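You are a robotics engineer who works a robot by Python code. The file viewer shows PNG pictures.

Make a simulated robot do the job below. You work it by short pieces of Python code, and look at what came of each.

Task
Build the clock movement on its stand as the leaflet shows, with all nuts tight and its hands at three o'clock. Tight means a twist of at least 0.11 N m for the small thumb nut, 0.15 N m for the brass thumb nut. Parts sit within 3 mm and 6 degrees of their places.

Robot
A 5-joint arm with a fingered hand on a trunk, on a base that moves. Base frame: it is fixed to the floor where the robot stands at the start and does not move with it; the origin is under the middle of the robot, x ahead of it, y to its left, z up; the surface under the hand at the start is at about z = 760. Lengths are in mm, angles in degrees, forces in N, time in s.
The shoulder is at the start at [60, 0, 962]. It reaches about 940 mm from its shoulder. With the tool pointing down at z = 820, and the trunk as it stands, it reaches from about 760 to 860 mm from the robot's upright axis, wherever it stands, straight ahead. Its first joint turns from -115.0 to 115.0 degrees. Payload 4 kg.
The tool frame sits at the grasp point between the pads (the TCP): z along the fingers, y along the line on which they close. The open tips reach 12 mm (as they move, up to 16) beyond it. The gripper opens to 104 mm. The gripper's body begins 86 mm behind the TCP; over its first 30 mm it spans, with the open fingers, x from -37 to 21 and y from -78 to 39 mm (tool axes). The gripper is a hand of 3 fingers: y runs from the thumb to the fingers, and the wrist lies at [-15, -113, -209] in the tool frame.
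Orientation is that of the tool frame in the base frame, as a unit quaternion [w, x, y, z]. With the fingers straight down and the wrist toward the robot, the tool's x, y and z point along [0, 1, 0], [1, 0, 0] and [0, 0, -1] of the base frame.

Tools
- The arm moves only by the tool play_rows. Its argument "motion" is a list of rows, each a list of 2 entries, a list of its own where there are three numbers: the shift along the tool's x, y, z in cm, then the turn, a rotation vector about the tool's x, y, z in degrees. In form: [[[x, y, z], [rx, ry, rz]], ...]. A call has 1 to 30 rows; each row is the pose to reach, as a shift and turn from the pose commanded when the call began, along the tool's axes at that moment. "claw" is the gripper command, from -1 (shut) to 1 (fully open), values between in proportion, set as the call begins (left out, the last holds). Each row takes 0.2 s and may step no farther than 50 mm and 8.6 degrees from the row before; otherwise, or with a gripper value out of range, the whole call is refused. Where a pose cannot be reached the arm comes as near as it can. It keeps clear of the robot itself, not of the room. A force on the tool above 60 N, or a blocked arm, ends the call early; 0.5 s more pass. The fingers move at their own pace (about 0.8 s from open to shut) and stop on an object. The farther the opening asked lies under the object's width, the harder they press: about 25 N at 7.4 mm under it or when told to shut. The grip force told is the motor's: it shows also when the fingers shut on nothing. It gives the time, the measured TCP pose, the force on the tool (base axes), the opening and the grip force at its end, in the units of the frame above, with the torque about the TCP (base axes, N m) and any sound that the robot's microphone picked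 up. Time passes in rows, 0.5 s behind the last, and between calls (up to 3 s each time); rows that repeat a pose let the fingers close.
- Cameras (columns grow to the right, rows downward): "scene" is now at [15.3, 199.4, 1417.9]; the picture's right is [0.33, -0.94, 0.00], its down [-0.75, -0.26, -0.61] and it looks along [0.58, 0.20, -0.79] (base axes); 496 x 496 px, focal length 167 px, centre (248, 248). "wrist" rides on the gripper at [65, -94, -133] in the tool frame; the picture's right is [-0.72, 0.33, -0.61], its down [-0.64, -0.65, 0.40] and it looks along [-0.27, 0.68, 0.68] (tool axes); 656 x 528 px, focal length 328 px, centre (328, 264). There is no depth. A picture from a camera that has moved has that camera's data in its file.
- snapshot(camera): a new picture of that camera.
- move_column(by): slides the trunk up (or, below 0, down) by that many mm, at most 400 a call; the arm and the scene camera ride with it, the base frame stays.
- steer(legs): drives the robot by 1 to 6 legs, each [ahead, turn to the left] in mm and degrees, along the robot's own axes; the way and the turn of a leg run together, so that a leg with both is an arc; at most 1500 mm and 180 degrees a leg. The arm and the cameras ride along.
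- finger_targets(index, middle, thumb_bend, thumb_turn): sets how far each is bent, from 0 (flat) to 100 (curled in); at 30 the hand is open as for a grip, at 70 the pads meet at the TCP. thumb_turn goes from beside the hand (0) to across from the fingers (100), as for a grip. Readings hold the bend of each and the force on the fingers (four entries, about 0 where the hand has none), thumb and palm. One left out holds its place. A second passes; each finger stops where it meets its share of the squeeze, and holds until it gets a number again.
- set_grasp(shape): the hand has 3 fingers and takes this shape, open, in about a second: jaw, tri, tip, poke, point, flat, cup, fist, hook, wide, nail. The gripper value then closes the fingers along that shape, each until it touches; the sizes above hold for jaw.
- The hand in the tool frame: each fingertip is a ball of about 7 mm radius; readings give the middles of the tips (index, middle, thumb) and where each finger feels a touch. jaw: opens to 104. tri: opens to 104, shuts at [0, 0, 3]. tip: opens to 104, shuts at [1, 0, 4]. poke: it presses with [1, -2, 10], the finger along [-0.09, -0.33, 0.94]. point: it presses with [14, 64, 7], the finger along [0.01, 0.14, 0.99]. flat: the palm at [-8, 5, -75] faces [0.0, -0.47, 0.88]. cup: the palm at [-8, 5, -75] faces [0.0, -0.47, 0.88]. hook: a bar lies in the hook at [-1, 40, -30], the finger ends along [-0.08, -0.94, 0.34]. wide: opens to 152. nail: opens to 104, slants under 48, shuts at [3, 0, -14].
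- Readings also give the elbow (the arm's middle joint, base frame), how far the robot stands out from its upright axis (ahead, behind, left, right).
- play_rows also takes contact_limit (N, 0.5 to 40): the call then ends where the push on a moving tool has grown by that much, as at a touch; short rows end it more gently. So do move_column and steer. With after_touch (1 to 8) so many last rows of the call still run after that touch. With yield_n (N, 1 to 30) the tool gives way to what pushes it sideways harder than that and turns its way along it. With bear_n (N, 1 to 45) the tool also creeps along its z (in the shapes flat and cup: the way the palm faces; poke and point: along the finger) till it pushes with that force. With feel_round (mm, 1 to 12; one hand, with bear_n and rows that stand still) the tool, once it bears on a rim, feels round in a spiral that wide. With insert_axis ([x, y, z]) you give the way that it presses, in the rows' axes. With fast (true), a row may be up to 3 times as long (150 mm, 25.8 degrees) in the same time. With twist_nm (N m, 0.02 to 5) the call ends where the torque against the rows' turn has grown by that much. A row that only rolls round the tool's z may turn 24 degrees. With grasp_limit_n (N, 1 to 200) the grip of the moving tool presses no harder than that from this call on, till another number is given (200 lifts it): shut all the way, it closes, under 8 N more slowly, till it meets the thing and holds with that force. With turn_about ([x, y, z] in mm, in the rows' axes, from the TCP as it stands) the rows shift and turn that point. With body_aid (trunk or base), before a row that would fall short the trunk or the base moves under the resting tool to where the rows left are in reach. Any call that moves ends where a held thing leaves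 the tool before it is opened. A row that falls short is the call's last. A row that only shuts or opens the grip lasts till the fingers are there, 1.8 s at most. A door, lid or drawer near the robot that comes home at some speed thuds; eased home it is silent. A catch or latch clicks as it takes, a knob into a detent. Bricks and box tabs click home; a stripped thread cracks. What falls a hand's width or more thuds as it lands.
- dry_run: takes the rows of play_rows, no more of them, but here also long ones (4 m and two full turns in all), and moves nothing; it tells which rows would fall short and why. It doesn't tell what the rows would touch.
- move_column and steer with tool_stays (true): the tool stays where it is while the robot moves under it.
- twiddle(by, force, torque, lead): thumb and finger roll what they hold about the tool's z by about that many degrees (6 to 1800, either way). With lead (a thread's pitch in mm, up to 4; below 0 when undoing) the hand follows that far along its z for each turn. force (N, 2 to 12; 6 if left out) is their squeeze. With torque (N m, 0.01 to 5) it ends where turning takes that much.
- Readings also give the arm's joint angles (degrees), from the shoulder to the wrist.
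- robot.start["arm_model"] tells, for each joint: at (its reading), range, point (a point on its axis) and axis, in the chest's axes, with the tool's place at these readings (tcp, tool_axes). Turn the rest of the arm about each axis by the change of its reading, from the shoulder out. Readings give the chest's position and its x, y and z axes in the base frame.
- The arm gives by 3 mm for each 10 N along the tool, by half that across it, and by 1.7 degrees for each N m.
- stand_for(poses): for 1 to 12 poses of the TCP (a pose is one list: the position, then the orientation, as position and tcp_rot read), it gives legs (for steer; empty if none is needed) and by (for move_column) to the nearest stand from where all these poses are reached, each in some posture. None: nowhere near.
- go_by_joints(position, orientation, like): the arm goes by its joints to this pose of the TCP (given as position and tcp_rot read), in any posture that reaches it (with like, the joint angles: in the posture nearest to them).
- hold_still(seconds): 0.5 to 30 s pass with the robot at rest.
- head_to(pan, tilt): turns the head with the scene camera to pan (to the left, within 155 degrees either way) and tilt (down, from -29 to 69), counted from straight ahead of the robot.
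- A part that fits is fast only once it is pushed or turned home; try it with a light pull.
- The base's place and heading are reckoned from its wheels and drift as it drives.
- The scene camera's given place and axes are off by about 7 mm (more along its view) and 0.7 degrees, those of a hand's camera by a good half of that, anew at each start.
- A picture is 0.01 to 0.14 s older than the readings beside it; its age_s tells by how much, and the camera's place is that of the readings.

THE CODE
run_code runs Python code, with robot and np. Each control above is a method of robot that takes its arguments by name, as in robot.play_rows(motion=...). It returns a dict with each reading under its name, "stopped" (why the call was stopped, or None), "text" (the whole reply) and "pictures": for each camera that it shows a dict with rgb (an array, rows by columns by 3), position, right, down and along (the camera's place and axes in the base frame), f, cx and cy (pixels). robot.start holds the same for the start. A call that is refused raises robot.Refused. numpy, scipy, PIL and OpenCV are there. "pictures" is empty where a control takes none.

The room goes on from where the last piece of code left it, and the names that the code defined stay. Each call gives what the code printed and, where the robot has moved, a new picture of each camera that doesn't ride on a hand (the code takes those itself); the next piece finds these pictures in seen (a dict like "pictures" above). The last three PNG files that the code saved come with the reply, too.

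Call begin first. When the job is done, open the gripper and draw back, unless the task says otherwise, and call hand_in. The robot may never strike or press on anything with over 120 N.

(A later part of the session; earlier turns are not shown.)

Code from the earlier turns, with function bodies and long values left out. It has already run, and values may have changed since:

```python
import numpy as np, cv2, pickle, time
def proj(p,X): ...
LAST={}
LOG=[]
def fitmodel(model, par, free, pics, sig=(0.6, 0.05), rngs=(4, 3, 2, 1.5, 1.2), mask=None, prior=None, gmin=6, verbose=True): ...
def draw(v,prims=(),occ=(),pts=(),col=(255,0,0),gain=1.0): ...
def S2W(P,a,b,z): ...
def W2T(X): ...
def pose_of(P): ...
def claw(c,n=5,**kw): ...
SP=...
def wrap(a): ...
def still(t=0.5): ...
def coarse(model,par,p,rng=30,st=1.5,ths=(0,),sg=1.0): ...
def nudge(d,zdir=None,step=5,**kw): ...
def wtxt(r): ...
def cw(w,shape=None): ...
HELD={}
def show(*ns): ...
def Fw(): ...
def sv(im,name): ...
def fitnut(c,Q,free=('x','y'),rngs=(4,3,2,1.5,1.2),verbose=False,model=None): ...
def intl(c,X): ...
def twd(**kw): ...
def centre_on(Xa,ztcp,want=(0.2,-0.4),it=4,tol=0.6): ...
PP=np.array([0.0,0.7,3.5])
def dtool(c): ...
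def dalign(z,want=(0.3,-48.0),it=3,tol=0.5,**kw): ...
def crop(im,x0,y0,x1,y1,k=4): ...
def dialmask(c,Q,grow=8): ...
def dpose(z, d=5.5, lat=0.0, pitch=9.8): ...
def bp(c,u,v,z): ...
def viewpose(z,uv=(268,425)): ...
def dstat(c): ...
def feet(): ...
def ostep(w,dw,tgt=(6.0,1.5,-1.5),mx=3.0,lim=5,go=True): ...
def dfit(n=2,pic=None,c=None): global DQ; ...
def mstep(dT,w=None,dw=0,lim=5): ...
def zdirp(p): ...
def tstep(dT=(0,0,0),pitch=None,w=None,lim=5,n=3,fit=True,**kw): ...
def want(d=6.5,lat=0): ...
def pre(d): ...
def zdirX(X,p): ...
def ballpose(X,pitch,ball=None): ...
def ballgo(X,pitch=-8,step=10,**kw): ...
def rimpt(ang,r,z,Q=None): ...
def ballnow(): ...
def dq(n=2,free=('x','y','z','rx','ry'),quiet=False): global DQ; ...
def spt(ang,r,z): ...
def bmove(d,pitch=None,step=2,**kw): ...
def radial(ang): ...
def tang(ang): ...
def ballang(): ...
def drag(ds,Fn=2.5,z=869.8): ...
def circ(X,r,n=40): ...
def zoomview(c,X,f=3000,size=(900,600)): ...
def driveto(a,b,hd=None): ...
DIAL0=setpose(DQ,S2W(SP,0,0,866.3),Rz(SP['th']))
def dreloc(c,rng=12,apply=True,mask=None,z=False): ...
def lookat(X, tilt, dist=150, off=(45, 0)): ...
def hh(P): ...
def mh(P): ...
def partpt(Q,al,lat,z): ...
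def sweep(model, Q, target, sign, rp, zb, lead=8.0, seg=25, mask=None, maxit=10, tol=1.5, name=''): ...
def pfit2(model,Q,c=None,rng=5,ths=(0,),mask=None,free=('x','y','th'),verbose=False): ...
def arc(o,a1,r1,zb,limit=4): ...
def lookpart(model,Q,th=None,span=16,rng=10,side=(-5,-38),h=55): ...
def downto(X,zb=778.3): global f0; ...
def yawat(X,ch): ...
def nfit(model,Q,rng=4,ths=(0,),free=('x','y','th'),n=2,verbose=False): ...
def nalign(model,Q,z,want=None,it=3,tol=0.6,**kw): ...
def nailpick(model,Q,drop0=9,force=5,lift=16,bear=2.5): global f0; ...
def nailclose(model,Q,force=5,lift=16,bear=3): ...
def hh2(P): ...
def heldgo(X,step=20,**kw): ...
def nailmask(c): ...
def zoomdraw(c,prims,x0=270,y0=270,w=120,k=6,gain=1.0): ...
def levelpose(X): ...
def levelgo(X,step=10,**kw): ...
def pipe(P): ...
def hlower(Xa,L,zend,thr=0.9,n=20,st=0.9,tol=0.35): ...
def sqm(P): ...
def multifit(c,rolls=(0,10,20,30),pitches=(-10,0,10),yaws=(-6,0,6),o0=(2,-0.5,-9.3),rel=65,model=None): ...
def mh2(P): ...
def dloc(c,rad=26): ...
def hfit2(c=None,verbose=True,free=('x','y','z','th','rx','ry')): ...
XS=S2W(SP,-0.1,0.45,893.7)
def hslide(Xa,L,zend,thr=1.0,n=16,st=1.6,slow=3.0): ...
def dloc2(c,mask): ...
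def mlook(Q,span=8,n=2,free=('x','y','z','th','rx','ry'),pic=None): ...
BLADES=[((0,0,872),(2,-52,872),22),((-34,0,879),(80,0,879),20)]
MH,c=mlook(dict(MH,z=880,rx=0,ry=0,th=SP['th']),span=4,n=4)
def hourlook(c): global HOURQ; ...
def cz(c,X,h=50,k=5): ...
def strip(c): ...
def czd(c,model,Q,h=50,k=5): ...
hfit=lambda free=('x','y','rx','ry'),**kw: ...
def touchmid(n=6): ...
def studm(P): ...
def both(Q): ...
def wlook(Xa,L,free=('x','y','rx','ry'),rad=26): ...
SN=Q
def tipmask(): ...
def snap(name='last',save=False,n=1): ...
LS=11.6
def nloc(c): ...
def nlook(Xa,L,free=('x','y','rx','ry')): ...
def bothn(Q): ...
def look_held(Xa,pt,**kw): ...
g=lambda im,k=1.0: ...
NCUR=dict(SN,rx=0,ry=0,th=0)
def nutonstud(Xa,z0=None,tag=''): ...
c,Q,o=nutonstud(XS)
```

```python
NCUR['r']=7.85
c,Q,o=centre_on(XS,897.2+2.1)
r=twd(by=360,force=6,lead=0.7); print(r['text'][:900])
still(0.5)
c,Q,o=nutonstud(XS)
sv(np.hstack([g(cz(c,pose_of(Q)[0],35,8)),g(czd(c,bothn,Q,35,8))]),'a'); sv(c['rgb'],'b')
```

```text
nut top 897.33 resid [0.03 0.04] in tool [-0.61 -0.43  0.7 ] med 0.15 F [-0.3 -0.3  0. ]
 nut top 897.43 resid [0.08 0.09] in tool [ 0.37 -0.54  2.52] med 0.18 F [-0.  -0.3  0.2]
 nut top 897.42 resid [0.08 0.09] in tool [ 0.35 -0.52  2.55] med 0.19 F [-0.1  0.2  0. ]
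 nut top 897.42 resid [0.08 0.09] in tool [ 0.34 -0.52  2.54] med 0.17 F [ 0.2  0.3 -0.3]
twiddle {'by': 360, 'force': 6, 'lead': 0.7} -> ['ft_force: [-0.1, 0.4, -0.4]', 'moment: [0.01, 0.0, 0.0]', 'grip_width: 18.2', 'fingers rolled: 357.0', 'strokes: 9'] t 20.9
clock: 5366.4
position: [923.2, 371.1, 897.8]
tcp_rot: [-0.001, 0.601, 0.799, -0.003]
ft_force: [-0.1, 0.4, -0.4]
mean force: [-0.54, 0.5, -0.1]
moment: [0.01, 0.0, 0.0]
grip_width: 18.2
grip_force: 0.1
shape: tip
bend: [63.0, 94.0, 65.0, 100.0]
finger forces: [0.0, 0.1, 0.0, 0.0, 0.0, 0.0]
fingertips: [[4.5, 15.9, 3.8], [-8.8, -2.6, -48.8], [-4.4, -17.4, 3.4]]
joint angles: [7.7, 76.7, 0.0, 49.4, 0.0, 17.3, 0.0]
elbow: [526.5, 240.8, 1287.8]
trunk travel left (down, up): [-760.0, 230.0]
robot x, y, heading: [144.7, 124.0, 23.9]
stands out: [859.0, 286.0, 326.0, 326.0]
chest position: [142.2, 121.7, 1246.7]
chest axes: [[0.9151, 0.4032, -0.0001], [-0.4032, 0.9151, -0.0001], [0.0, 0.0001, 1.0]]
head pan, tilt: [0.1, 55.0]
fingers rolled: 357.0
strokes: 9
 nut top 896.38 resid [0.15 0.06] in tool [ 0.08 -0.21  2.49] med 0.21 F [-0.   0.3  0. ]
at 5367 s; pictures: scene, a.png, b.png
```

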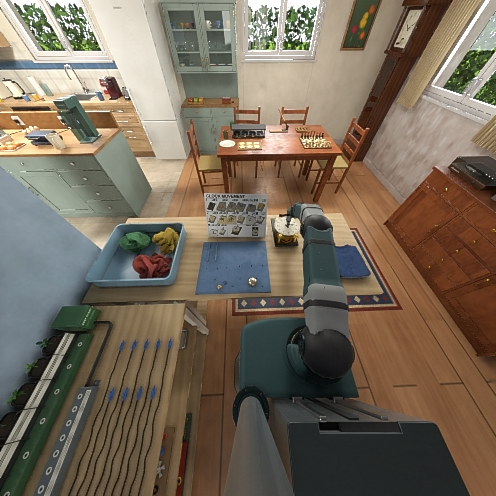

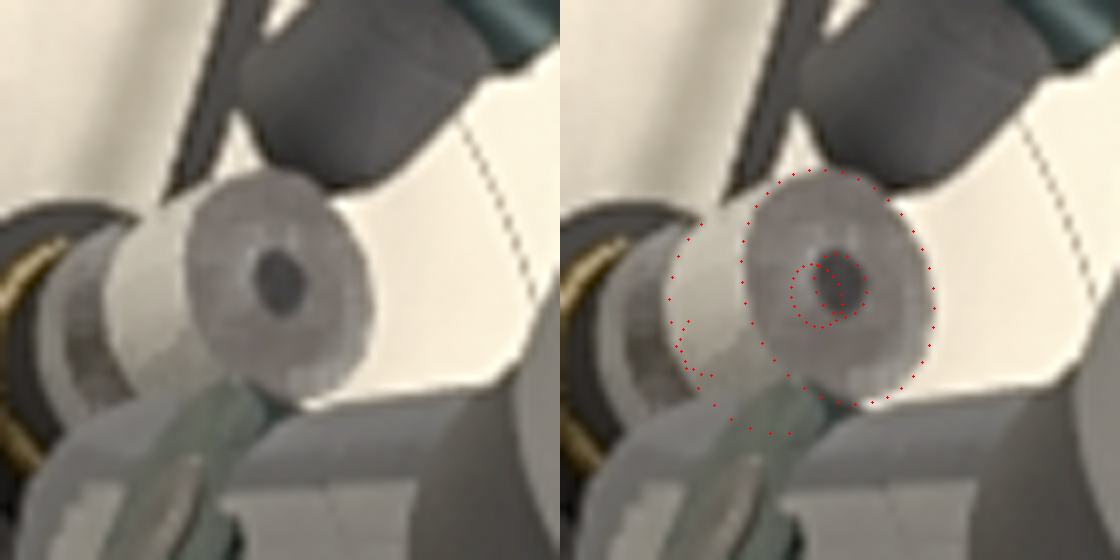

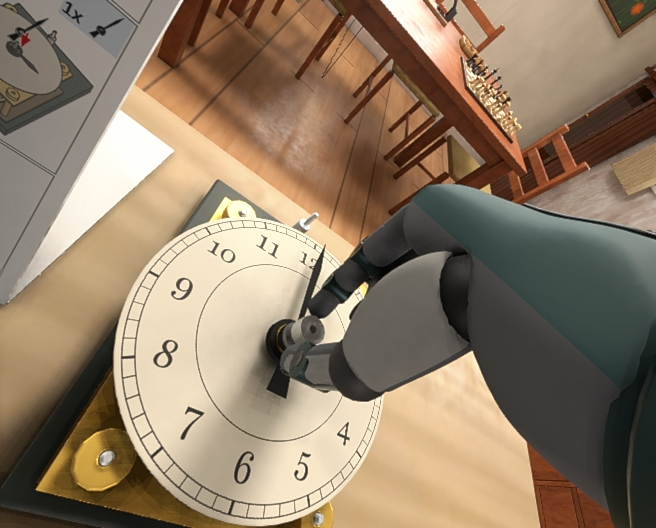

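```python
r=twd(by=900,force=6,lead=0.7)
still(0.5)
c,Q,o=nutonstud(XS)
sv(np.hstack([g(cz(c,pose_of(Q)[0],35,8)),g(czd(c,bothn,Q,35,8))]),'a'); sv(c['rgb'],'b')
```

```text
twiddle {'by': 900, 'force': 6, 'lead': 0.7} -> ['ft_force: [0.9, -0.6, 0.0]', 'moment: [0.02, 0.01, 0.04]', 'grip_width: 20.6', 'fingers rolled: 765.0', 'strokes: 19', 'stopped: it turns too hard, or the strokes slip, at about 0.07 N m'] t 39.9
 nut top 894.54 resid [0.1  0.04] in tool [ 0.26 -0.06  2.8 ] med 0.27 F [ 0.3 -0.2 -0.4]
at 5407 s; pictures: scene, a.png, b.png
```

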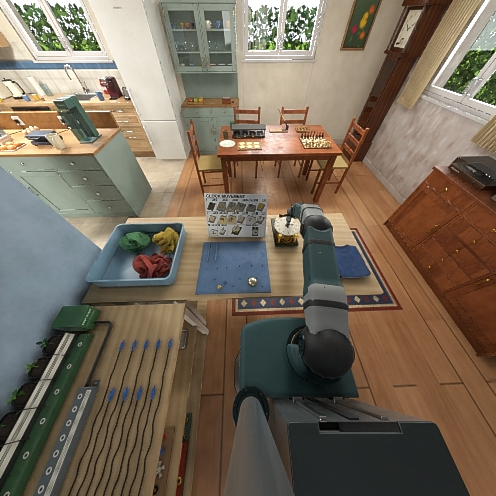

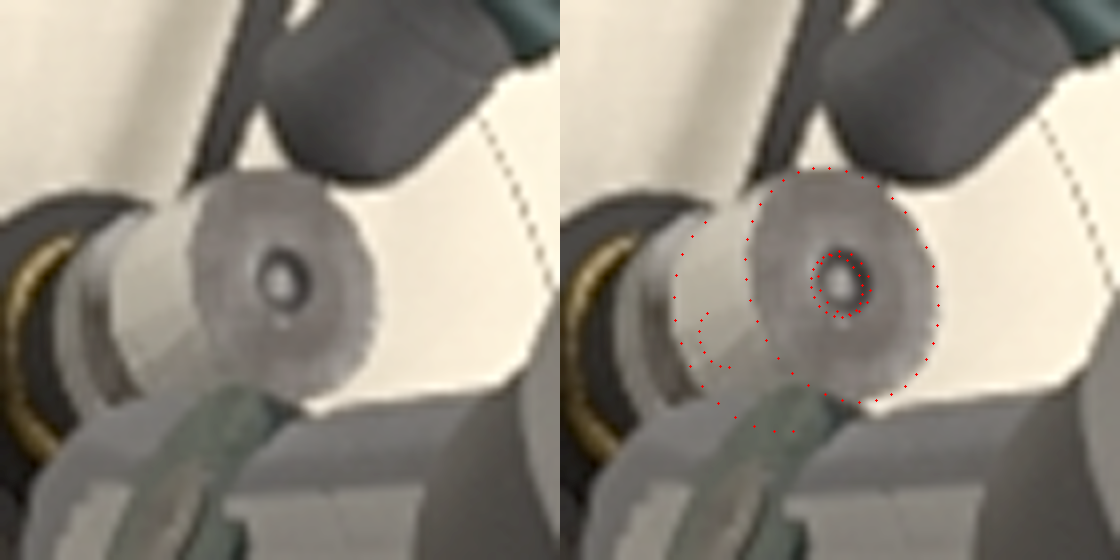

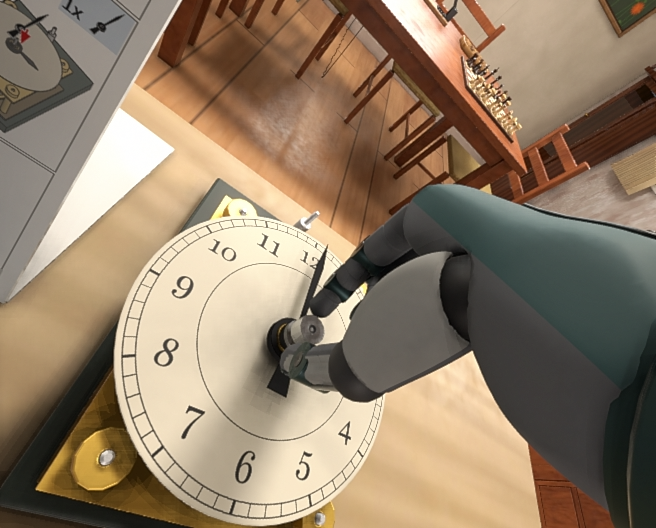

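```python
show('mh'); print(MH)
def minang(c,span=8):
    m=c['mask'].copy(); p=proj(c,XS); cv2.circle(m,(int(p[0]),int(p[1])),32,0,-1)
    Q0=dict(MH,x=XS[0],y=XS[1],z=880,rx=0,ry=0,th=SP['th']+minang.th)
    c2=dict(c,mask=m)
    Q=coarse(mh,Q0,c2,0,ths=np.arange(-span,span+.1,0.5))
    Q,_=fitmodel(mh,Q,['th'],[c2],sig=None,rngs=(2,1.5,1.2),gmin=4,verbose=False)
    minang.th=wrap(Q['th']-SP['th']); print('minute %.1f'%minang.th,'med %.2f'%fitmodel.med,len(fitmodel.data[0][1]))
    return Q
minang.th=-2
Qm=minang(c)
sv(draw(zoomview(c,S2W(SP,15,0,875),f=1000,size=(900,750)),*mh(Qm)),'a')
```

```text
## mh (P) o=pose_of(P)#0; R=#1; W={return (o+(R@np.array([a,b,z],float)))}; zb=P['zb']; q=P['sq']; pr=[('circ',W(0,0,0),P['r'],32,R),('near',W(0,0,-P['h']),P['r'],14,R)]; cs=[(q,q),(-q,q),(-q,-q),(q,-q)]; L198:; k=each(range(4)); app 0; app 0; pr.append(('seg',W(*[]+cs[k],**),W(*[]+cs[((k+1)%4)],**),4)); ->L198; L300:; ?; L308:; s=each((1, -1)); pr=(pr+=[('seg',W((P['r']+2),(s*P['w0']),zb),W(P['l1'],(s*P['w1']),zb),20),('seg',W(P['l1'],(s*P['w1']),zb),W(P['l2'],0,zb),10),('seg',W((-P['r']-1.5),(s*P['t0']),zb),W(-P['lt'],(s*P['t1']),zb),10)]); ->L308; L556:; ?; pr.append(('seg',W(-P['lt'],P['t1'],zb),W(-P['lt'],-P['t1'],zb),6)); return (pr,[]) 

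{'x': np.float64(847.6261008914465), 'y': np.float64(213.75310059395815), 'z': np.float64(878.7039976165754), 'rx': np.float64(4.547629214415155), 'ry': np.float64(3.092082828829815), 'th': np.float64(22.607178320479026), 'r': np.float64(8.825021510755175), 'sq': np.float64(2.7637631615045577), 'h': np.float64(4.930227873638495), 'zb': np.float64(-1.4187621237019201), 'w0': np.float64(1.705786552091982), 'w1': np.float64(2.9150453538737935), 'l1': np.float64(53.22830650868793), 'l2': np.float64(76.97891821568392), 'lt': np.float64(32.43147260744135), 't0': np.float64(3.442601101415625), 't1': np.float64(6.14663632359382)}
minute -2.5 med 0.12 69
at 5407 s; pictures: a.png
```

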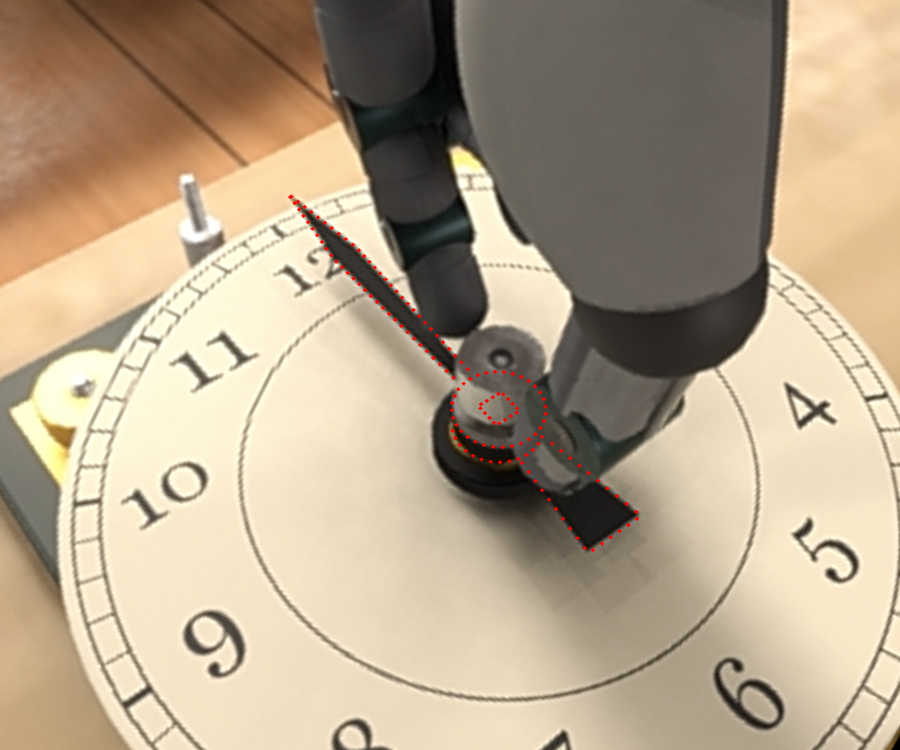

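```python
claw(cw(24),3)
c,Q,o=centre_on(XS,894.5+3.0,it=3,tol=0.7)
r=twd(by=100,force=12)
still(0.5); c,Q,o=nutonstud(XS); Qm=minang(c)
claw(cw(24),3)
r=twd(by=100,force=12)
still(0.5); c,Q,o=nutonstud(XS); Qm=minang(c)
sv(np.hstack([g(cz(c,pose_of(Q)[0],35,8)),g(czd(c,bothn,Q,35,8))]),'a')
```

```text
nut top 894.54 resid [0.04 0.08] in tool [ 0.28 -0.06  2.81] med 0.24 F [ 0.  -0.3 -0. ]
twiddle {'by': 100, 'force': 12} -> ['ft_force: [-0.2, 0.3, -0.1]', 'moment: [-0.01, 0.0, 0.03]', 'grip_width: 18.4', 'fingers rolled: 99.0', 'strokes: 5'] t 12.8
 nut top 894.55 resid [0.21 0.08] in tool [ 0.31 -0.06  2.8 ] med 0.25 F [0.2 0.  0. ]
minute -2.7 med 0.10 66
twiddle {'by': 100, 'force': 12} -> ['ft_force: [0.3, 0.3, -0.7]', 'moment: [-0.02, -0.01, 0.02]', 'grip_width: 17.5', 'fingers rolled: 64.0', 'strokes: 2', 'stopped: it turns too hard, or the strokes slip, at about 0.06 N m'] t 7.3
 nut top 894.58 resid [0.19 0.07] in tool [ 0.28 -0.06  2.77] med 0.28 F [ 0.3 -0.3 -0.1]
minute -2.8 med 0.11 68
at 5431 s; pictures: scene, a.png
```

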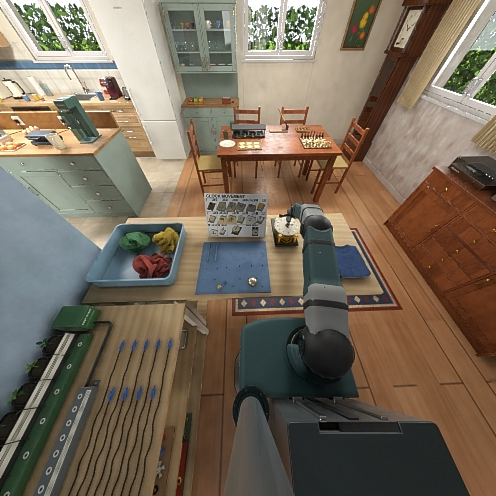

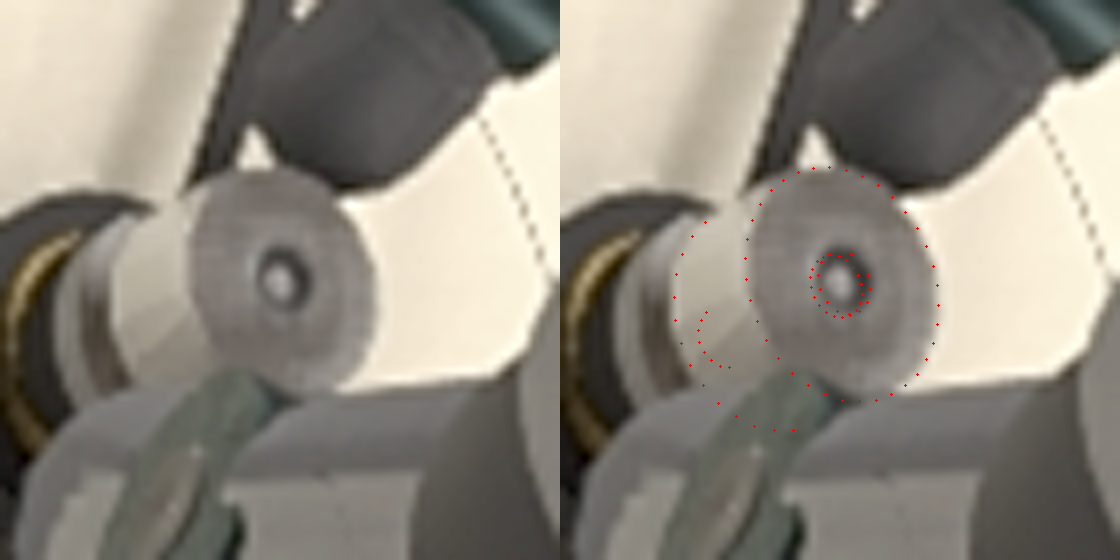

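```python
import re
def roll(zt,by=100,force=12,op=24,want=(0.2,-0.4)):
    claw(cw(op),3)
    c,Q,o=centre_on(XS,zt,want=want,it=3,tol=0.6)
    r=twd(by=by,force=force)
    m=re.search(r'about ([0-9.]+) N m',r['text'])
    return float(m.group(1)) if m else None
res=[]
for dz in (3.0,2.0,2.0,1.2):
    res.append((dz,roll(894.55+dz)))
still(0.5); c,Q,o=nutonstud(XS); Qm=minang(c); print(res)
sv(np.hstack([g(cz(c,pose_of(Q)[0],35,8)),g(czd(c,bothn,Q,35,8))]),'a')
```

```text
nut top 894.54 resid [0.09 0.08] in tool [ 0.28 -0.06  2.81] med 0.28 F [-0.5  0.2 -0.6]
twiddle {'by': 100, 'force': 12} -> ['ft_force: [0.6, 0.2, -0.2]', 'moment: [-0.03, 0.02, 0.01]', 'grip_width: 15.7', 'fingers rolled: 67.0', 'strokes: 2', 'stopped: it turns too hard, or the strokes slip, at about 0.06 N m'] t 7.0
 nut top 894.55 resid [0.06 0.09] in tool [ 0.3  -0.07  2.81] med 0.20 F [-0.  -0.  -0.3]
 nut top 894.58 resid [0.07 0.1 ] in tool [ 0.23 -0.24  2.39] med 0.20 F [-0.1 -0.   0.1]
twiddle {'by': 100, 'force': 12} -> ['ft_force: [-0.7, -0.1, 0.1]', 'moment: [-0.03, -0.01, 0.05]', 'grip_width: 18.7', 'fingers rolled: 67.0', 'strokes: 2', 'stopped: it turns too hard, or the strokes slip, at about 0.07 N m'] t 7.0
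 nut top 894.54 resid [0.06 0.07] in tool [-0.02 -0.09  2.2 ] med 0.21 F [ 0.8 -0.  -0.3]
twiddle {'by': 100, 'force': 12} -> ['ft_force: [-0.1, 0.2, 0.2]', 'moment: [0.0, 0.0, 0.0]', 'grip_width: 17.3', 'fingers rolled: 69.0', 'strokes: 2', 'stopped: it turns too hard, or the strokes slip, at about 0.12 N m'] t 7.2
 nut top 894.51 resid [0.05 0.08] in tool [-0.07 -0.09  2.24] med 0.27 F [-0.2 -0.5  0.3]
 nut top 894.67 resid [0.12 0.1 ] in tool [-0.07 -0.2   0.95] med 0.24 F [-0.4 -0.1 -0.5]
twiddle {'by': 100, 'force': 12} -> ['ft_force: [0.6, 0.1, -0.3]', 'moment: [0.0, -0.03, 0.0]', 'grip_width: 18.9', 'fingers rolled: 67.0', 'strokes: 2', 'stopped: it turns too hard, or the strokes slip, at about 0.11 N m'] t 7.1
 nut top 894.66 resid [0.1  0.11] in tool [-0.07 -0.39  0.86] med 0.27 F [-0.2  0.2  0.2]
minute -3.2 med 0.08 64
[(3.0, 0.06), (2.0, 0.07), (2.0, 0.12), (1.2, 0.11)]
at 5472 s; pictures: scene, a.png
```

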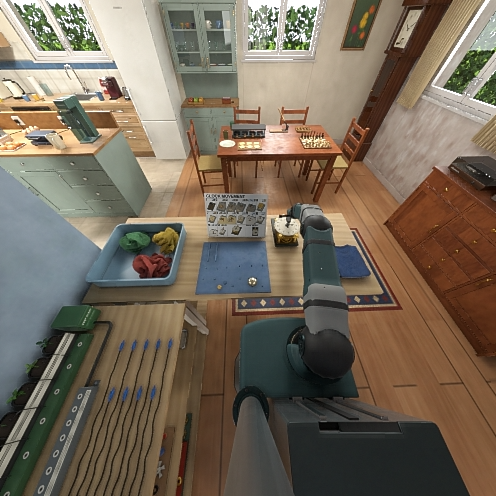

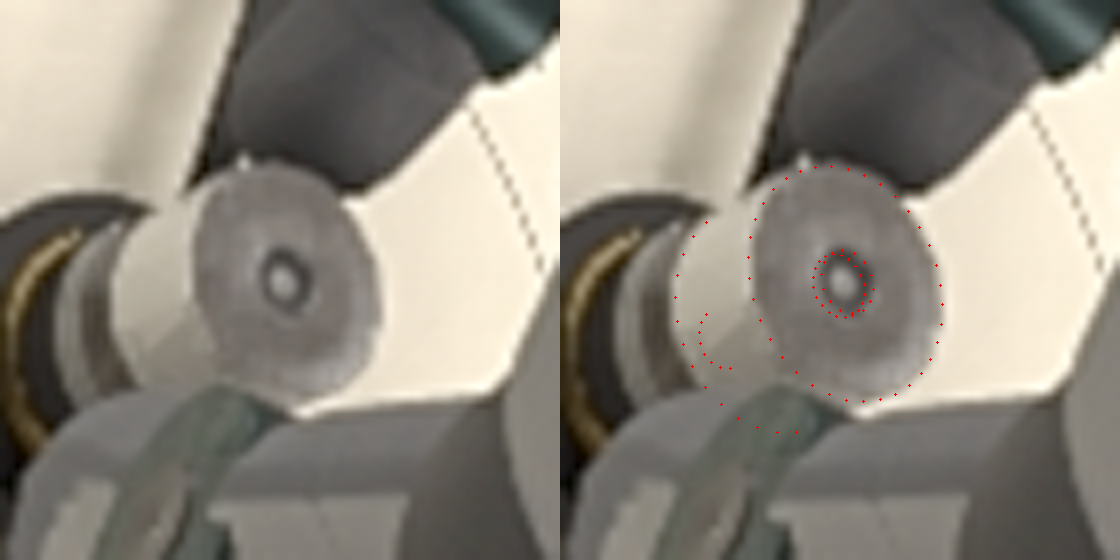

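```python
res=[]
for dz in (1.4,1.4,1.8,1.8):
    res.append((dz,roll(894.55+dz)))
    c,Q,o=nutonstud(XS); Qm=minang(c)
print(res)
sv(np.hstack([g(cz(c,pose_of(Q)[0],35,8)),g(czd(c,bothn,Q,35,8))]),'a')
```

```text
nut top 894.62 resid [0.09 0.08] in tool [ 0.01 -0.4   0.9 ] med 0.27 F [ 0.1 -0.2 -0.1]
twiddle {'by': 100, 'force': 12} -> ['ft_force: [0.5, 0.0, 0.1]', 'moment: [0.0, -0.03, 0.0]', 'grip_width: 19.4', 'fingers rolled: 71.0', 'strokes: 2', 'stopped: it turns too hard, or the strokes slip, at about 0.10 N m'] t 7.3
 nut top 894.67 resid [0.11 0.09] in tool [ 0.55 -0.41  0.85] med 0.19 F [ 1.  -0.6  0.2]
minute -3.3 med 0.10 64
 nut top 894.61 resid [0.04 0.03] in tool [-0.05 -0.4   0.93] med 0.30 F [-0.3  0.1  0.1]
twiddle {'by': 100, 'force': 12} -> ['ft_force: [-0.8, 0.0, 0.2]', 'moment: [-0.01, 0.0, 0.02]', 'grip_width: 23.1', 'fingers rolled: 70.0', 'strokes: 2', 'stopped: it turns too hard, or the strokes slip, at about 0.10 N m'] t 7.2
 nut top 894.60 resid [0.11 0.07] in tool [ 0.5  -0.41  0.93] med 0.26 F [-0.5 -0.3  0.1]
minute -3.4 med 0.09 65
 nut top 894.65 resid [0.04 0.04] in tool [-0.05 -0.4   0.89] med 0.28 F [ 0.2 -0.1  0.1]
 nut top 894.59 resid [0.08 0.09] in tool [-0.05 -0.46  1.82] med 0.27 F [0.  0.1 0.3]
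twiddle {'by': 100, 'force': 12} -> ['ft_force: [-0.5, 0.3, -0.1]', 'moment: [0.01, -0.01, 0.03]', 'grip_width: 20.5', 'fingers rolled: 71.0', 'strokes: 2', 'stopped: it turns too hard, or the strokes slip, at about 0.11 N m'] t 7.3
 nut top 894.64 resid [0.05 0.03] in tool [ 1.14 -0.27  1.87] med 0.25 F [ 0.5 -0.2  0. ]
minute -3.6 med 0.14 71
 nut top 894.56 resid [0.03 0.03] in tool [ 0.61 -0.3   1.94] med 0.20 F [-0.1 -0.2 -0.2]
twiddle {'by': 100, 'force': 12} -> ['ft_force: [0.1, 0.5, 0.2]', 'moment: [0.01, -0.01, 0.01]', 'grip_width: 20.6', 'fingers rolled: 49.0', 'strokes: 2', 'stopped: it turns too hard, or the strokes slip, at about 0.13 N m'] t 7.2
 nut top 894.60 resid [0.15 0.08] in tool [ 0.2  -0.21  1.93] med 0.20 F [-0.4 -0.4 -0.1]
minute -3.7 med 0.11 65
[(1.4, 0.1), (1.4, 0.1), (1.8, 0.11), (1.8, 0.13)]
at 5507 s; pictures: scene, a.png
```

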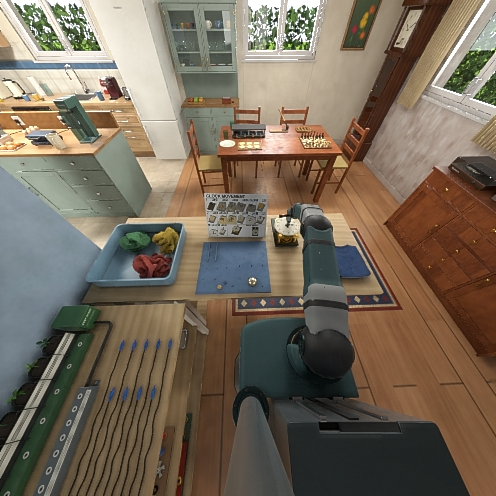

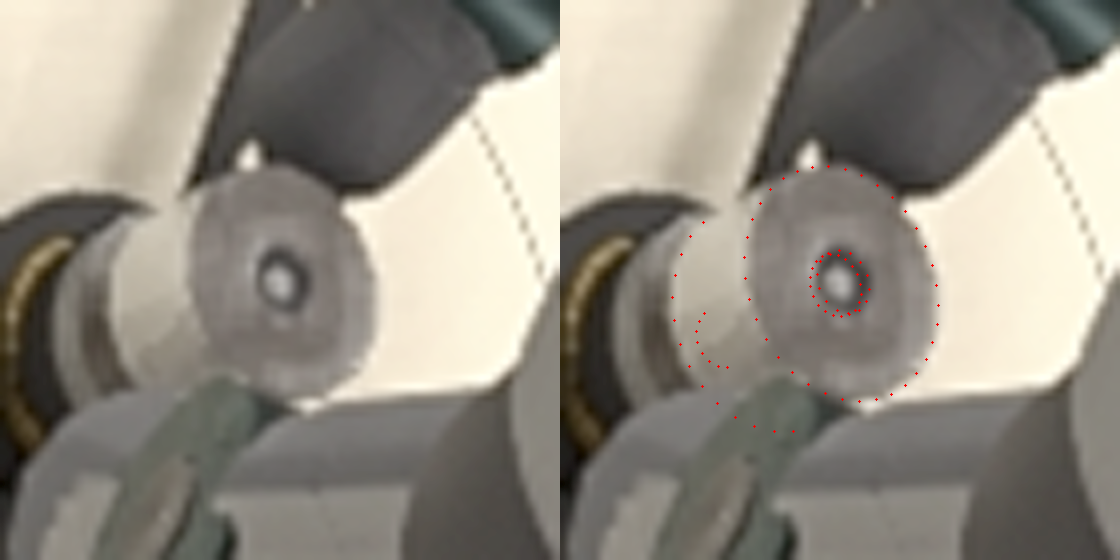

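```python
c=snap(n=4)
m=c['mask'].copy(); p=proj(c,XS); cv2.circle(m,(int(p[0]),int(p[1])),34,0,-1)
for (a0,b0,z0),(a1,b1,z1),w in BLADES:
    a_=proj(c,S2W(SP,a0,b0,z0)); b_=proj(c,S2W(SP,a1,b1,z1)); cv2.line(m,tuple(int(x) for x in a_),tuple(int(x) for x in b_),0,w)
Qd=dreloc(c,rng=4,apply=False,mask=m)
print(wrap(DIAL0['th']-SP['th']))
sv(draw(zoomview(c,S2W(SP,15,0,875),f=1000,size=(900,750)),*mh(Qm)),'a')
```

```text
dial [ 861.7 -144.4  866.3] yaw 0.04 N [0. 0.] n 174 / 185 med 0.31
shift [ 0.1 -0.2  0. ] -0.04
0.0
at 5507 s; pictures: a.png
```

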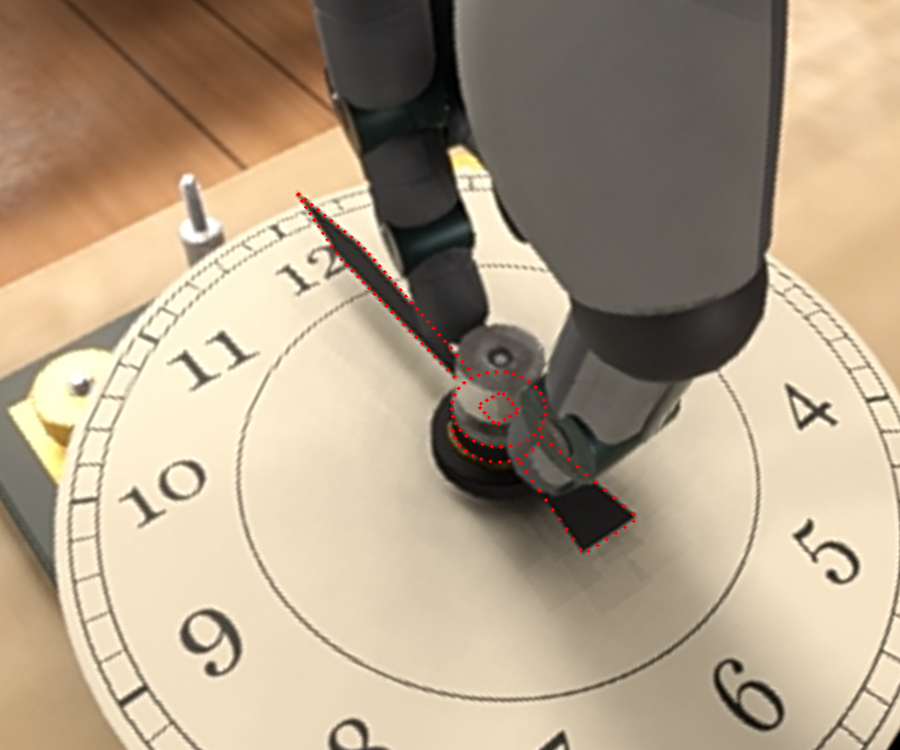

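```python
claw(cw(26),3)
c,Q,o=nutonstud(XS); Qm=minang(c)
still(30)
c,Q,o=nutonstud(XS); Qm=minang(c)
ms=[still(0.5)['moment'][2] for i in range(12)]; print(ms,np.std(ms))
```

```text
nut top 894.59 resid [0.03 0.06] in tool [ 0.75 -0.31  1.9 ] med 0.22 F [-0.2  0.3 -0.1]
minute -3.7 med 0.12 68
 nut top 894.58 resid [0.03 0.06] in tool [ 0.68 -0.3   1.91] med 0.23 F [0. 0. 0.]
minute -3.7 med 0.11 68
[0.0, -0.01, -0.01, 0.0, 0.01, 0.0, -0.04, -0.01, -0.02, 0.0, 0.01, 0.0] 0.013202482931462383
at 5544 s; pictures: scene
```

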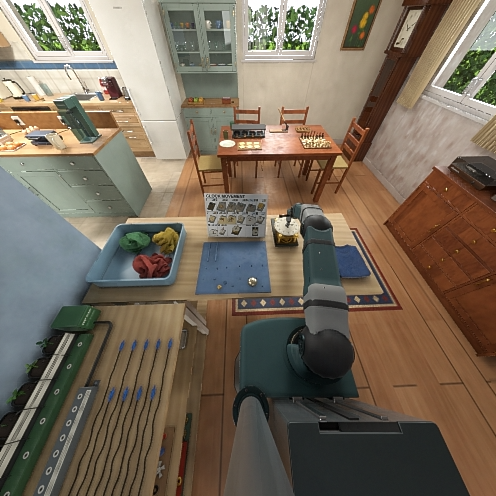

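```python
res=[]
for f in (2,2,4,6):
    res.append((f,roll(894.55+1.8,force=f)))
c,Q,o=nutonstud(XS); Qm=minang(c)
print(res)
```

```text
nut top 894.50 resid [0.02 0.04] in tool [ 0.67 -0.31  2.  ] med 0.27 F [-0.1  0.2  0.1]
twiddle {'by': 100, 'force': 2} -> ['ft_force: [0.0, 0.8, 0.0]', 'moment: [-0.02, 0.01, -0.02]', 'grip_width: 21.3', 'fingers rolled: 74.0', 'strokes: 2', 'stopped: it turns too hard, or the strokes slip, at about 0.07 N m'] t 7.3
 nut top 894.52 resid [0.03 0.03] in tool [ 0.69 -0.31  1.97] med 0.31 F [-0.1  0.3  0.3]
twiddle {'by': 100, 'force': 2} -> ['ft_force: [0.1, -0.5, 0.0]', 'moment: [0.0, 0.0, -0.02]', 'grip_width: 16.2', 'fingers rolled: 75.0', 'strokes: 2', 'stopped: it turns too hard, or the strokes slip, at about 0.08 N m'] t 7.2
 nut top 894.51 resid [0.04 0.04] in tool [ 0.67 -0.3   1.97] med 0.27 F [ 0.2  0.1 -0.1]
twiddle {'by': 100, 'force': 4} -> ['ft_force: [0.8, 0.4, 0.2]', 'moment: [0.01, 0.0, 0.0]', 'grip_width: 16.8', 'fingers rolled: 57.0', 'strokes: 2', 'stopped: it turns too hard, or the strokes slip, at about 0.12 N m'] t 7.3
 nut top 894.55 resid [0.04 0.04] in tool [ 0.69 -0.3   1.95] med 0.30 F [-0.2 -0.1  0.4]
twiddle {'by': 100, 'force': 6} -> ['ft_force: [-0.5, 0.6, 0.4]', 'moment: [0.0, -0.01, -0.01]', 'grip_width: 18.8', 'fingers rolled: 54.0', 'strokes: 2', 'stopped: it turns too hard, or the strokes slip, at about 0.13 N m'] t 7.3
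 nut top 894.64 resid [0.15 0.12] in tool [-0.16  0.11  1.89] med 0.19 F [ 0.7 -0.9  0.3]
minute -4.0 med 0.09 64
[(2, 0.07), (2, 0.08), (4, 0.12), (6, 0.13)]
at 5579 s; pictures: scene
```

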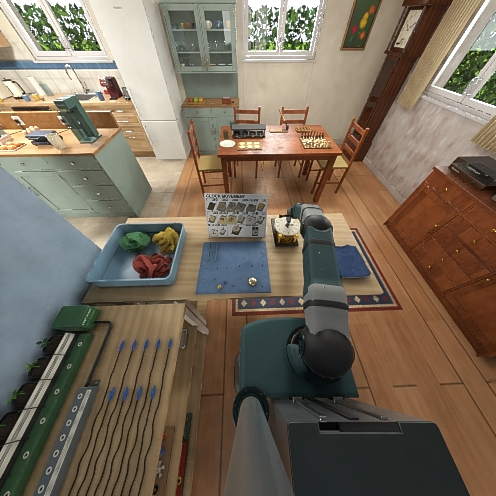

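```python
for n in ['ypose','ygo','play','ik','cmdpose','est']:
    try:
        print('#####',n); show(n)
    except Exception as e: print(n,'ERR',e)
import types
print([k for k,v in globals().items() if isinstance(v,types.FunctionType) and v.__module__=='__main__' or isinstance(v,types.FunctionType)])
```

```text
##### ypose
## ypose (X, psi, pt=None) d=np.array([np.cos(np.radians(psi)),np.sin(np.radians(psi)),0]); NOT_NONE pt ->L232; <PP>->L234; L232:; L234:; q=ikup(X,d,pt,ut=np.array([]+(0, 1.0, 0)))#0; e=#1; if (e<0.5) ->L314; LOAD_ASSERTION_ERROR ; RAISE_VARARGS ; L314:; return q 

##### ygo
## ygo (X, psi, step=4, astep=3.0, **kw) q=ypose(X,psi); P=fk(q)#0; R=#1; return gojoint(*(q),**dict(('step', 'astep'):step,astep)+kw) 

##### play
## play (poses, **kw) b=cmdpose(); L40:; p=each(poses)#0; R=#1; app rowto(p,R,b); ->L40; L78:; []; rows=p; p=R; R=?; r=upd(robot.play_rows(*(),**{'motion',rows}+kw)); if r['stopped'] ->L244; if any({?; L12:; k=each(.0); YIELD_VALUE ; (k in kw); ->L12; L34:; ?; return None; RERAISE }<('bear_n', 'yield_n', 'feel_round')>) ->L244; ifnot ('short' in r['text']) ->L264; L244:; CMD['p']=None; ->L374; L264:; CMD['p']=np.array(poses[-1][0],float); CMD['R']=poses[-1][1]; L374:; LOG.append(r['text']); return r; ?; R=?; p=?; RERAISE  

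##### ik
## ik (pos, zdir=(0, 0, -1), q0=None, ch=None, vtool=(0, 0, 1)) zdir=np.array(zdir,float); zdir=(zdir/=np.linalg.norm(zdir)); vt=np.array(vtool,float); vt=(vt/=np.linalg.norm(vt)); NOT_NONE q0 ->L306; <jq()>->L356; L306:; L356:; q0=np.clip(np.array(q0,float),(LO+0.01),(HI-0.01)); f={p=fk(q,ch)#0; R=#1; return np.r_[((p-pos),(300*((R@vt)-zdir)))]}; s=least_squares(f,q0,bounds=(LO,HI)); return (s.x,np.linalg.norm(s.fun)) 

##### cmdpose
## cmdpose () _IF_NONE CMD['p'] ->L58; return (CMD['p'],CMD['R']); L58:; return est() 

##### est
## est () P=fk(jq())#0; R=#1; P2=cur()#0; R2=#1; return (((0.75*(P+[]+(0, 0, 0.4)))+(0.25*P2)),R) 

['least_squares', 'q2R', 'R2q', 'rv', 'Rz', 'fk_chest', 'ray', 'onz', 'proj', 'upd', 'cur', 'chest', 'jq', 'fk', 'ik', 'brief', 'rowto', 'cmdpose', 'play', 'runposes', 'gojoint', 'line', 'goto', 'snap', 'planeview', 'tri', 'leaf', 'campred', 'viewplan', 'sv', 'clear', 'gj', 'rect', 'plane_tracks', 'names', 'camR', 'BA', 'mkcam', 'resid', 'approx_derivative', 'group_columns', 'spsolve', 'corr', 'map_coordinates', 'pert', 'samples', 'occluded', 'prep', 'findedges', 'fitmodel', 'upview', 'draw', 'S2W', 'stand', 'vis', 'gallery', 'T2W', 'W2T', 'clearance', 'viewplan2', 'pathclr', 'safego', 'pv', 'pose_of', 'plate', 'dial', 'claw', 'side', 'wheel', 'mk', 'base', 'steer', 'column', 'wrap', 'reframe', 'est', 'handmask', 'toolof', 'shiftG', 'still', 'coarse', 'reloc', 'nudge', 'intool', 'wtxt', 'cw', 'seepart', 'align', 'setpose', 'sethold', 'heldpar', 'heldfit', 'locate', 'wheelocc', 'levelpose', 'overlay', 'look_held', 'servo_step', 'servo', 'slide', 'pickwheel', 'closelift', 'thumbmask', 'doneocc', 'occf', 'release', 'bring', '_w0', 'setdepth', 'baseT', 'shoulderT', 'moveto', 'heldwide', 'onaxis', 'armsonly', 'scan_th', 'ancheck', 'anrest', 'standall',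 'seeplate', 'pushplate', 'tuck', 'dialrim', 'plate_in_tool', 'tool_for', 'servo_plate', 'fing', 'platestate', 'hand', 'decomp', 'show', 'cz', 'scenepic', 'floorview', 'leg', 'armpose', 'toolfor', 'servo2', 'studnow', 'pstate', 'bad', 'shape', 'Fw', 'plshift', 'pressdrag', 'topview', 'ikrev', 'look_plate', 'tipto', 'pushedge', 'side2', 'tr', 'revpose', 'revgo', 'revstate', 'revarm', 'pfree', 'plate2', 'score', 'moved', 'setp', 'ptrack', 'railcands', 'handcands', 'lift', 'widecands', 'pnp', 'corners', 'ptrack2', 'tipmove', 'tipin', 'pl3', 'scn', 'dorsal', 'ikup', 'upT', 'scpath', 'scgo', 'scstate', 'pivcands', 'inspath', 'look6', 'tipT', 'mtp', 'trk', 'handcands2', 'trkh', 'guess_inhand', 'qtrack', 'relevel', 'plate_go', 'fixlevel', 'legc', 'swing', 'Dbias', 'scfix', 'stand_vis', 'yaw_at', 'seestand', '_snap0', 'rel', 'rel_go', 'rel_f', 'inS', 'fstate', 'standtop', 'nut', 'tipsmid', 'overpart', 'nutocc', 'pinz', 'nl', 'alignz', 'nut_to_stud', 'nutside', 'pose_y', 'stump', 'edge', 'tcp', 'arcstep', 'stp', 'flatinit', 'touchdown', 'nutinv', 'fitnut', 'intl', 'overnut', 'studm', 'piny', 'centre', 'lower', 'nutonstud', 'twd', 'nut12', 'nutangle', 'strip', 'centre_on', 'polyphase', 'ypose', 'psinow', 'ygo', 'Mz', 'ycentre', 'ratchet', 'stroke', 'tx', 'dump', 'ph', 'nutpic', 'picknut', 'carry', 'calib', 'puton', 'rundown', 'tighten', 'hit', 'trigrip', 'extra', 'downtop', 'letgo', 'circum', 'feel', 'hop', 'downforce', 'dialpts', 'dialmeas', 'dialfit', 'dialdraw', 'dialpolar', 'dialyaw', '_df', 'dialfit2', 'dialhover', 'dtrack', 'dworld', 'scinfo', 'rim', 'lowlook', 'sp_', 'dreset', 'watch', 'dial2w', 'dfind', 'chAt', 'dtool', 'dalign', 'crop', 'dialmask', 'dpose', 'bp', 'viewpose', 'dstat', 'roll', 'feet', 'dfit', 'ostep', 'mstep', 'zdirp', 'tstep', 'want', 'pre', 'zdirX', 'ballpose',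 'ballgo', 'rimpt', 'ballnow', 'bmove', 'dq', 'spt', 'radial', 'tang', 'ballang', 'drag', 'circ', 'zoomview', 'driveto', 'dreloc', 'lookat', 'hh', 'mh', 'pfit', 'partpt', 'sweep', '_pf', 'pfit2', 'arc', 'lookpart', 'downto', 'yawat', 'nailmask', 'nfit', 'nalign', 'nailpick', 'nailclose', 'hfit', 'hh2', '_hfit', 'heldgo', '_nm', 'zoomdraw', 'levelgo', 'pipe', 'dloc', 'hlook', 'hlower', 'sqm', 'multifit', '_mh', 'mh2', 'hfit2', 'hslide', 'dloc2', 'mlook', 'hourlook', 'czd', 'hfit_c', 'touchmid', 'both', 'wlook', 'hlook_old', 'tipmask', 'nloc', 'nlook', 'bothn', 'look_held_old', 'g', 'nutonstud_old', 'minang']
at 5579 s; pictures: none, as the robot has not moved
```

```python
for n in ['nut12','nutangle','polyphase','ph','psinow','ycentre','ratchet','stroke','tx','nutpic','ikup','gojoint']:
    try:
        print('#####',n); show(n)
    except Exception as e: print(n,'ERR',e)
print(PP,len(LOG))
```

```text
##### nut12
## nut12 (P) o=np.array([P['x'],P['y'],P['z']]); Rc=P['R']; pr=[]; L188:; a=each(np.radians((P['ph']+(30*np.arange(12))))); app (o+(Rc*np.array([np.cos(a),np.sin(a),0]))); ->L188; L332:; []; V=a; a=?; L362:; k=each(range(12)); pr.append(('seg',V[k],V[((k+1)%12)],4)); ->L362; L432:; ?; cp=nut12.cam; d=(cp-o); d[2]=0; d=(d/=np.linalg.norm(d)); L586:; k=each(nut12.ks); pr.append(('seg',(V[k]-[]+(0, 0, 1.2)),(V[k]-[0,0,(P['h']-1.0)]),5)); ->L586; L678:; ?; return (pr,[]); ?; a=?; RERAISE  

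##### nutangle
## nutangle (c, Q, nb=180) o=pose_of(Q)[0]; d=(c['position']-o); a0=np.degrees(np.arctan2(d[1],d[0])); A=(a0+np.linspace(-70,70,141)); Z=np.linspace(1.5,(Q['h']-1.5),8); L294:; z=each(Z); L312:; a=each(A); app (o+[(10.8*np.cos(np.radians(a))),(10.8*np.sin(np.radians(a))),-z]); ->L312; L502:; []; a=[]; app a; ->L294; L516:; z; a=a; z=np.array; P=?(?).reshape(-1,3); uv=(proj(c,P).astype(np.float32)-0.5); im=cv2.remap(c['rgb'].astype(np.float32),uv[(:,0)].reshape(8,-1),uv[(:,1)].reshape(8,-1),cv2.INTER_CUBIC); return (A,im); ?; a=?; RERAISE ; ?; a=?; z=?; RERAISE  

##### polyphase
## polyphase (c, Q, verbose=False) o=pose_of(Q)[0]; d=(c['position']-o); a0=np.degrees(np.arctan2(d[1],d[0])); A=((a0+180)+np.arange(-85,86,2.0)); Rr=np.linspace(9,13,41); L288:; r=each(Rr); L306:; a=each(A); app (o+[(r*np.cos(np.radians(a))),(r*np.sin(np.radians(a))),-0.2]); ->L306; L494:; []; a=[]; app a; ->L288; L508:; r; a=a; r=np.array; P=?(?).reshape(-1,3); uv=(proj(c,P).astype(np.float32)-0.5); im=cv2.remap(c['rgb'].astype(np.float32),uv[(:,0)].reshape(41,-1),uv[(:,1)].reshape(41,-1),cv2.INTER_CUBIC)[(:,:,1)]; lo=im[:6].mean(0); hi=im[-6:].mean(0); ok=((hi-lo)>45); t=np.clip(((im-lo)/((hi-lo)+1e-06)),-0.1,1.1); re=(13.05-(t.sum(0)*0.1)); a=np.radians(A[ok]); re=re[ok]; ifnot (ok.sum()<20) ->L1200; return None; L1200:; best=[]; L1250:; ph=each(np.arange(0,30,0.5)); dd=(((A[ok]-ph)%30)-15); f=((1/np.cos(np.radians(dd)))*10.8); B=np.c_[(np.ones_like(a),np.cos(a),np.sin(a),np.cos((2*a)),np.sin((2*a)))]; s=np.linalg.lstsq(B,(re-f),rcond=None)[0]; best.append(np.std(((re-f)-(B@s)))); ->L1250; L1796:; ?; best=np.array(best); k=best.argmin(); ifnot verbose ->L1992; print(('   phase %.1f rms %.3f (worst %.3f) n %d'%((k*0.5),best[k],best.max(),ok.sum()))); L1992:; return (k*0.5); ?; a=?;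 RERAISE ; ?; a=?; r=?; RERAISE  

##### ph
## ph () L34:; i=each(range(1)); app polyphase(snap(n=3),Q,True); ->L34; L92:; []; i=i; return ?; ?; i=?; RERAISE  

##### psinow
## psinow () R=est()[1]; return np.degrees(np.arctan2(R[(1, 1)],R[(0, 1)])) 

##### ycentre
## ycentre (Xn, psi, Xc=None, it=4, tol=0.6) NOT_NONE Xc ->L40; <Xn.copy()>->L70; L40:; L70:; Xc=Xc.copy(); L94:; i=each(range(it)); ygo(Xc,psi); still(0.5); c=nutonstud(np.r_[(Xn[:2],ZST)])#0; Q=#1; o=#2; tp=toolof(c)[:2]#0; tR=#1; e=(Xn-(tp+(tR@PP))); print('    err',(tR.T@e).round(2)); ifnot (np.linalg.norm(e)<tol) ->L438; ?; ->L462; L438:; Xc=(Xc+(0.7*e)); ->L94; L458:; ?; L462:; return (Xc,c,Q) 

##### ratchet
## ratchet (Xc, a, b, st=3.0, lim=0.22, n=2) out=[]; L64:; dp=each(np.arange((a-st),(b-0.1),-st)); ygo(Xc,(psi0+dp)); m=Mz(n); F=Fw(); tc=LAST.get('touch'); print(('dp %.0f Mz %.3f'%((psinow()-psi0),m)),'F',F.round(1),'ff',LAST['finger forces'][:2],LAST['finger forces'][4],'touch',tc,LAST.get('sound','')); out.append(m); ifnot (len(out)>1) ->L488; ifnot (((out[-1]+out[-2])/2)>lim) ->L488; ?; return out; L488:; if (np.linalg.norm(F)>10) ->L590; ifnot tc ->L590; _IF_NONE tc[2] ->L590; ->L64; L590:; ?; return out; L596:; ?; return out 

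##### stroke
## stroke (Xn, Xc=None, a=16, b=-20, lim=0.205, sq=19, dx=0) claw(cw(30),4); CMD['p']=None; NOT_NONE Xc ->L72; <Xn>->L74; L72:; L74:; X1=Xc; ygo((X1+[]+(0, 0, 2.5)),psinow()); ygo((X1+[]+(0, 0, 2.5)),(psi0+a)); ifnot (dx==0) ->L462; <ycentre((Xn+(dx*np.array([-np.sin(np.radians((psi0+a))),np.cos(np.radians((psi0+a))),0]))),(psi0+a),Xc,it=3,tol=0.8)>->L500; L462:; L500:; Xc=ycentre(Xn,(psi0+a),Xc,it=3,tol=0.8)#0; c=#1; Q=#2; claw(-1,8,grasp_limit_n=5); L540:; f=each((10,15,sq)); claw(-1,3,grasp_limit_n=f); still(0.5); t=tx(); F=Fw(); print('  sq',f,LAST['grip_force'],t,F.round(1),LAST['fingertips'][0],LAST['fingertips'][2]); _IF_NONE t ->L880; if (abs((t[0]+t[1]))>5) ->L880; if (np.linalg.norm(F[:2])>6.5) ->L880; ->L540; L880:; claw(cw(30),5,grasp_limit_n=5); CMD['p']=None; print('  bad grip'); (None,Xc); return ?; L972:; ?; out=ratchet(Xc,a,b,lim=lim)#0; Xc=#1; claw(cw(30),5,grasp_limit_n=5); CMD['p']=None; return (out,Xc) 

##### tx
## tx () tc=LAST.get('touch'); ifnot tc ->L82; _IF_NONE tc[0] ->L82; NOT_NONE tc[2] ->L86; L82:; return None; L86:; return (tc[0][0],tc[2][0]) 

##### nutpic
## nutpic () c=snap(n=3); locate(c,standtop,SP,extra=nutocc(Q)); polyphase(c,Q,True); return draw(upview(c,pose_of(Q)[0],28,28,10),gain=1.6) 

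##### ikup
## ikup (X, up, pt, q0=None, ut=None, ch=None) NOT_NONE ut ->L30; <UT>->L32; L30:; L32:; ut=ut; pt=np.array(pt,float); NOT_NONE q0 ->L112; <jq()>->L162; L112:; L162:; q0=np.array(q0,float); f={P=fk(q,ch)#0; R=#1; return np.r_[(((P+(R@pt))-X),(300*((R@ut)-up)))]}; s=least_squares(f,np.clip(q0,(LO+0.01),(HI-0.01)),bounds=(LO,HI)); return (s.x,np.linalg.norm(s.fun)) 

##### gojoint
## gojoint (q1, step=25, astep=4.5, **kw) q0=jq(); q1=np.array(q1,float); N=40; L118:; i=each(range((N+1))); app fk((q0+(((q1-q0)*i)/N))); ->L118; L172:; []; i=i; P=?; dm=(max({?; L12:; i=each(.0); YIELD_VALUE ; np.linalg.norm((P[(i+1)][0]-P[i][0])); ->L12; L124:; ?; return None; RERAISE }<range(N)>)*N); am=(max({?; L12:; i=each(.0); YIELD_VALUE ; np.degrees(Rot.from_matrix((P[(i+1)][1]@P[i][1].T)).magnitude()); ->L12; L190:; ?; return None; RERAISE }<range(N)>)*N); n=int(max(1,np.ceil((dm/step)),np.ceil((am/astep)))); L492:; i=each(range(1,(n+1))); app fk((q0+(((q1-q0)*i)/n))); ->L492; L546:; []; i=runposes; return ?(*(i),**{}+kw); ?; i=?; RERAISE ; ?; i=?; RERAISE  

[0.  0.7 3.5] 2128
at 5579 s; pictures: none, as the robot has not moved
```

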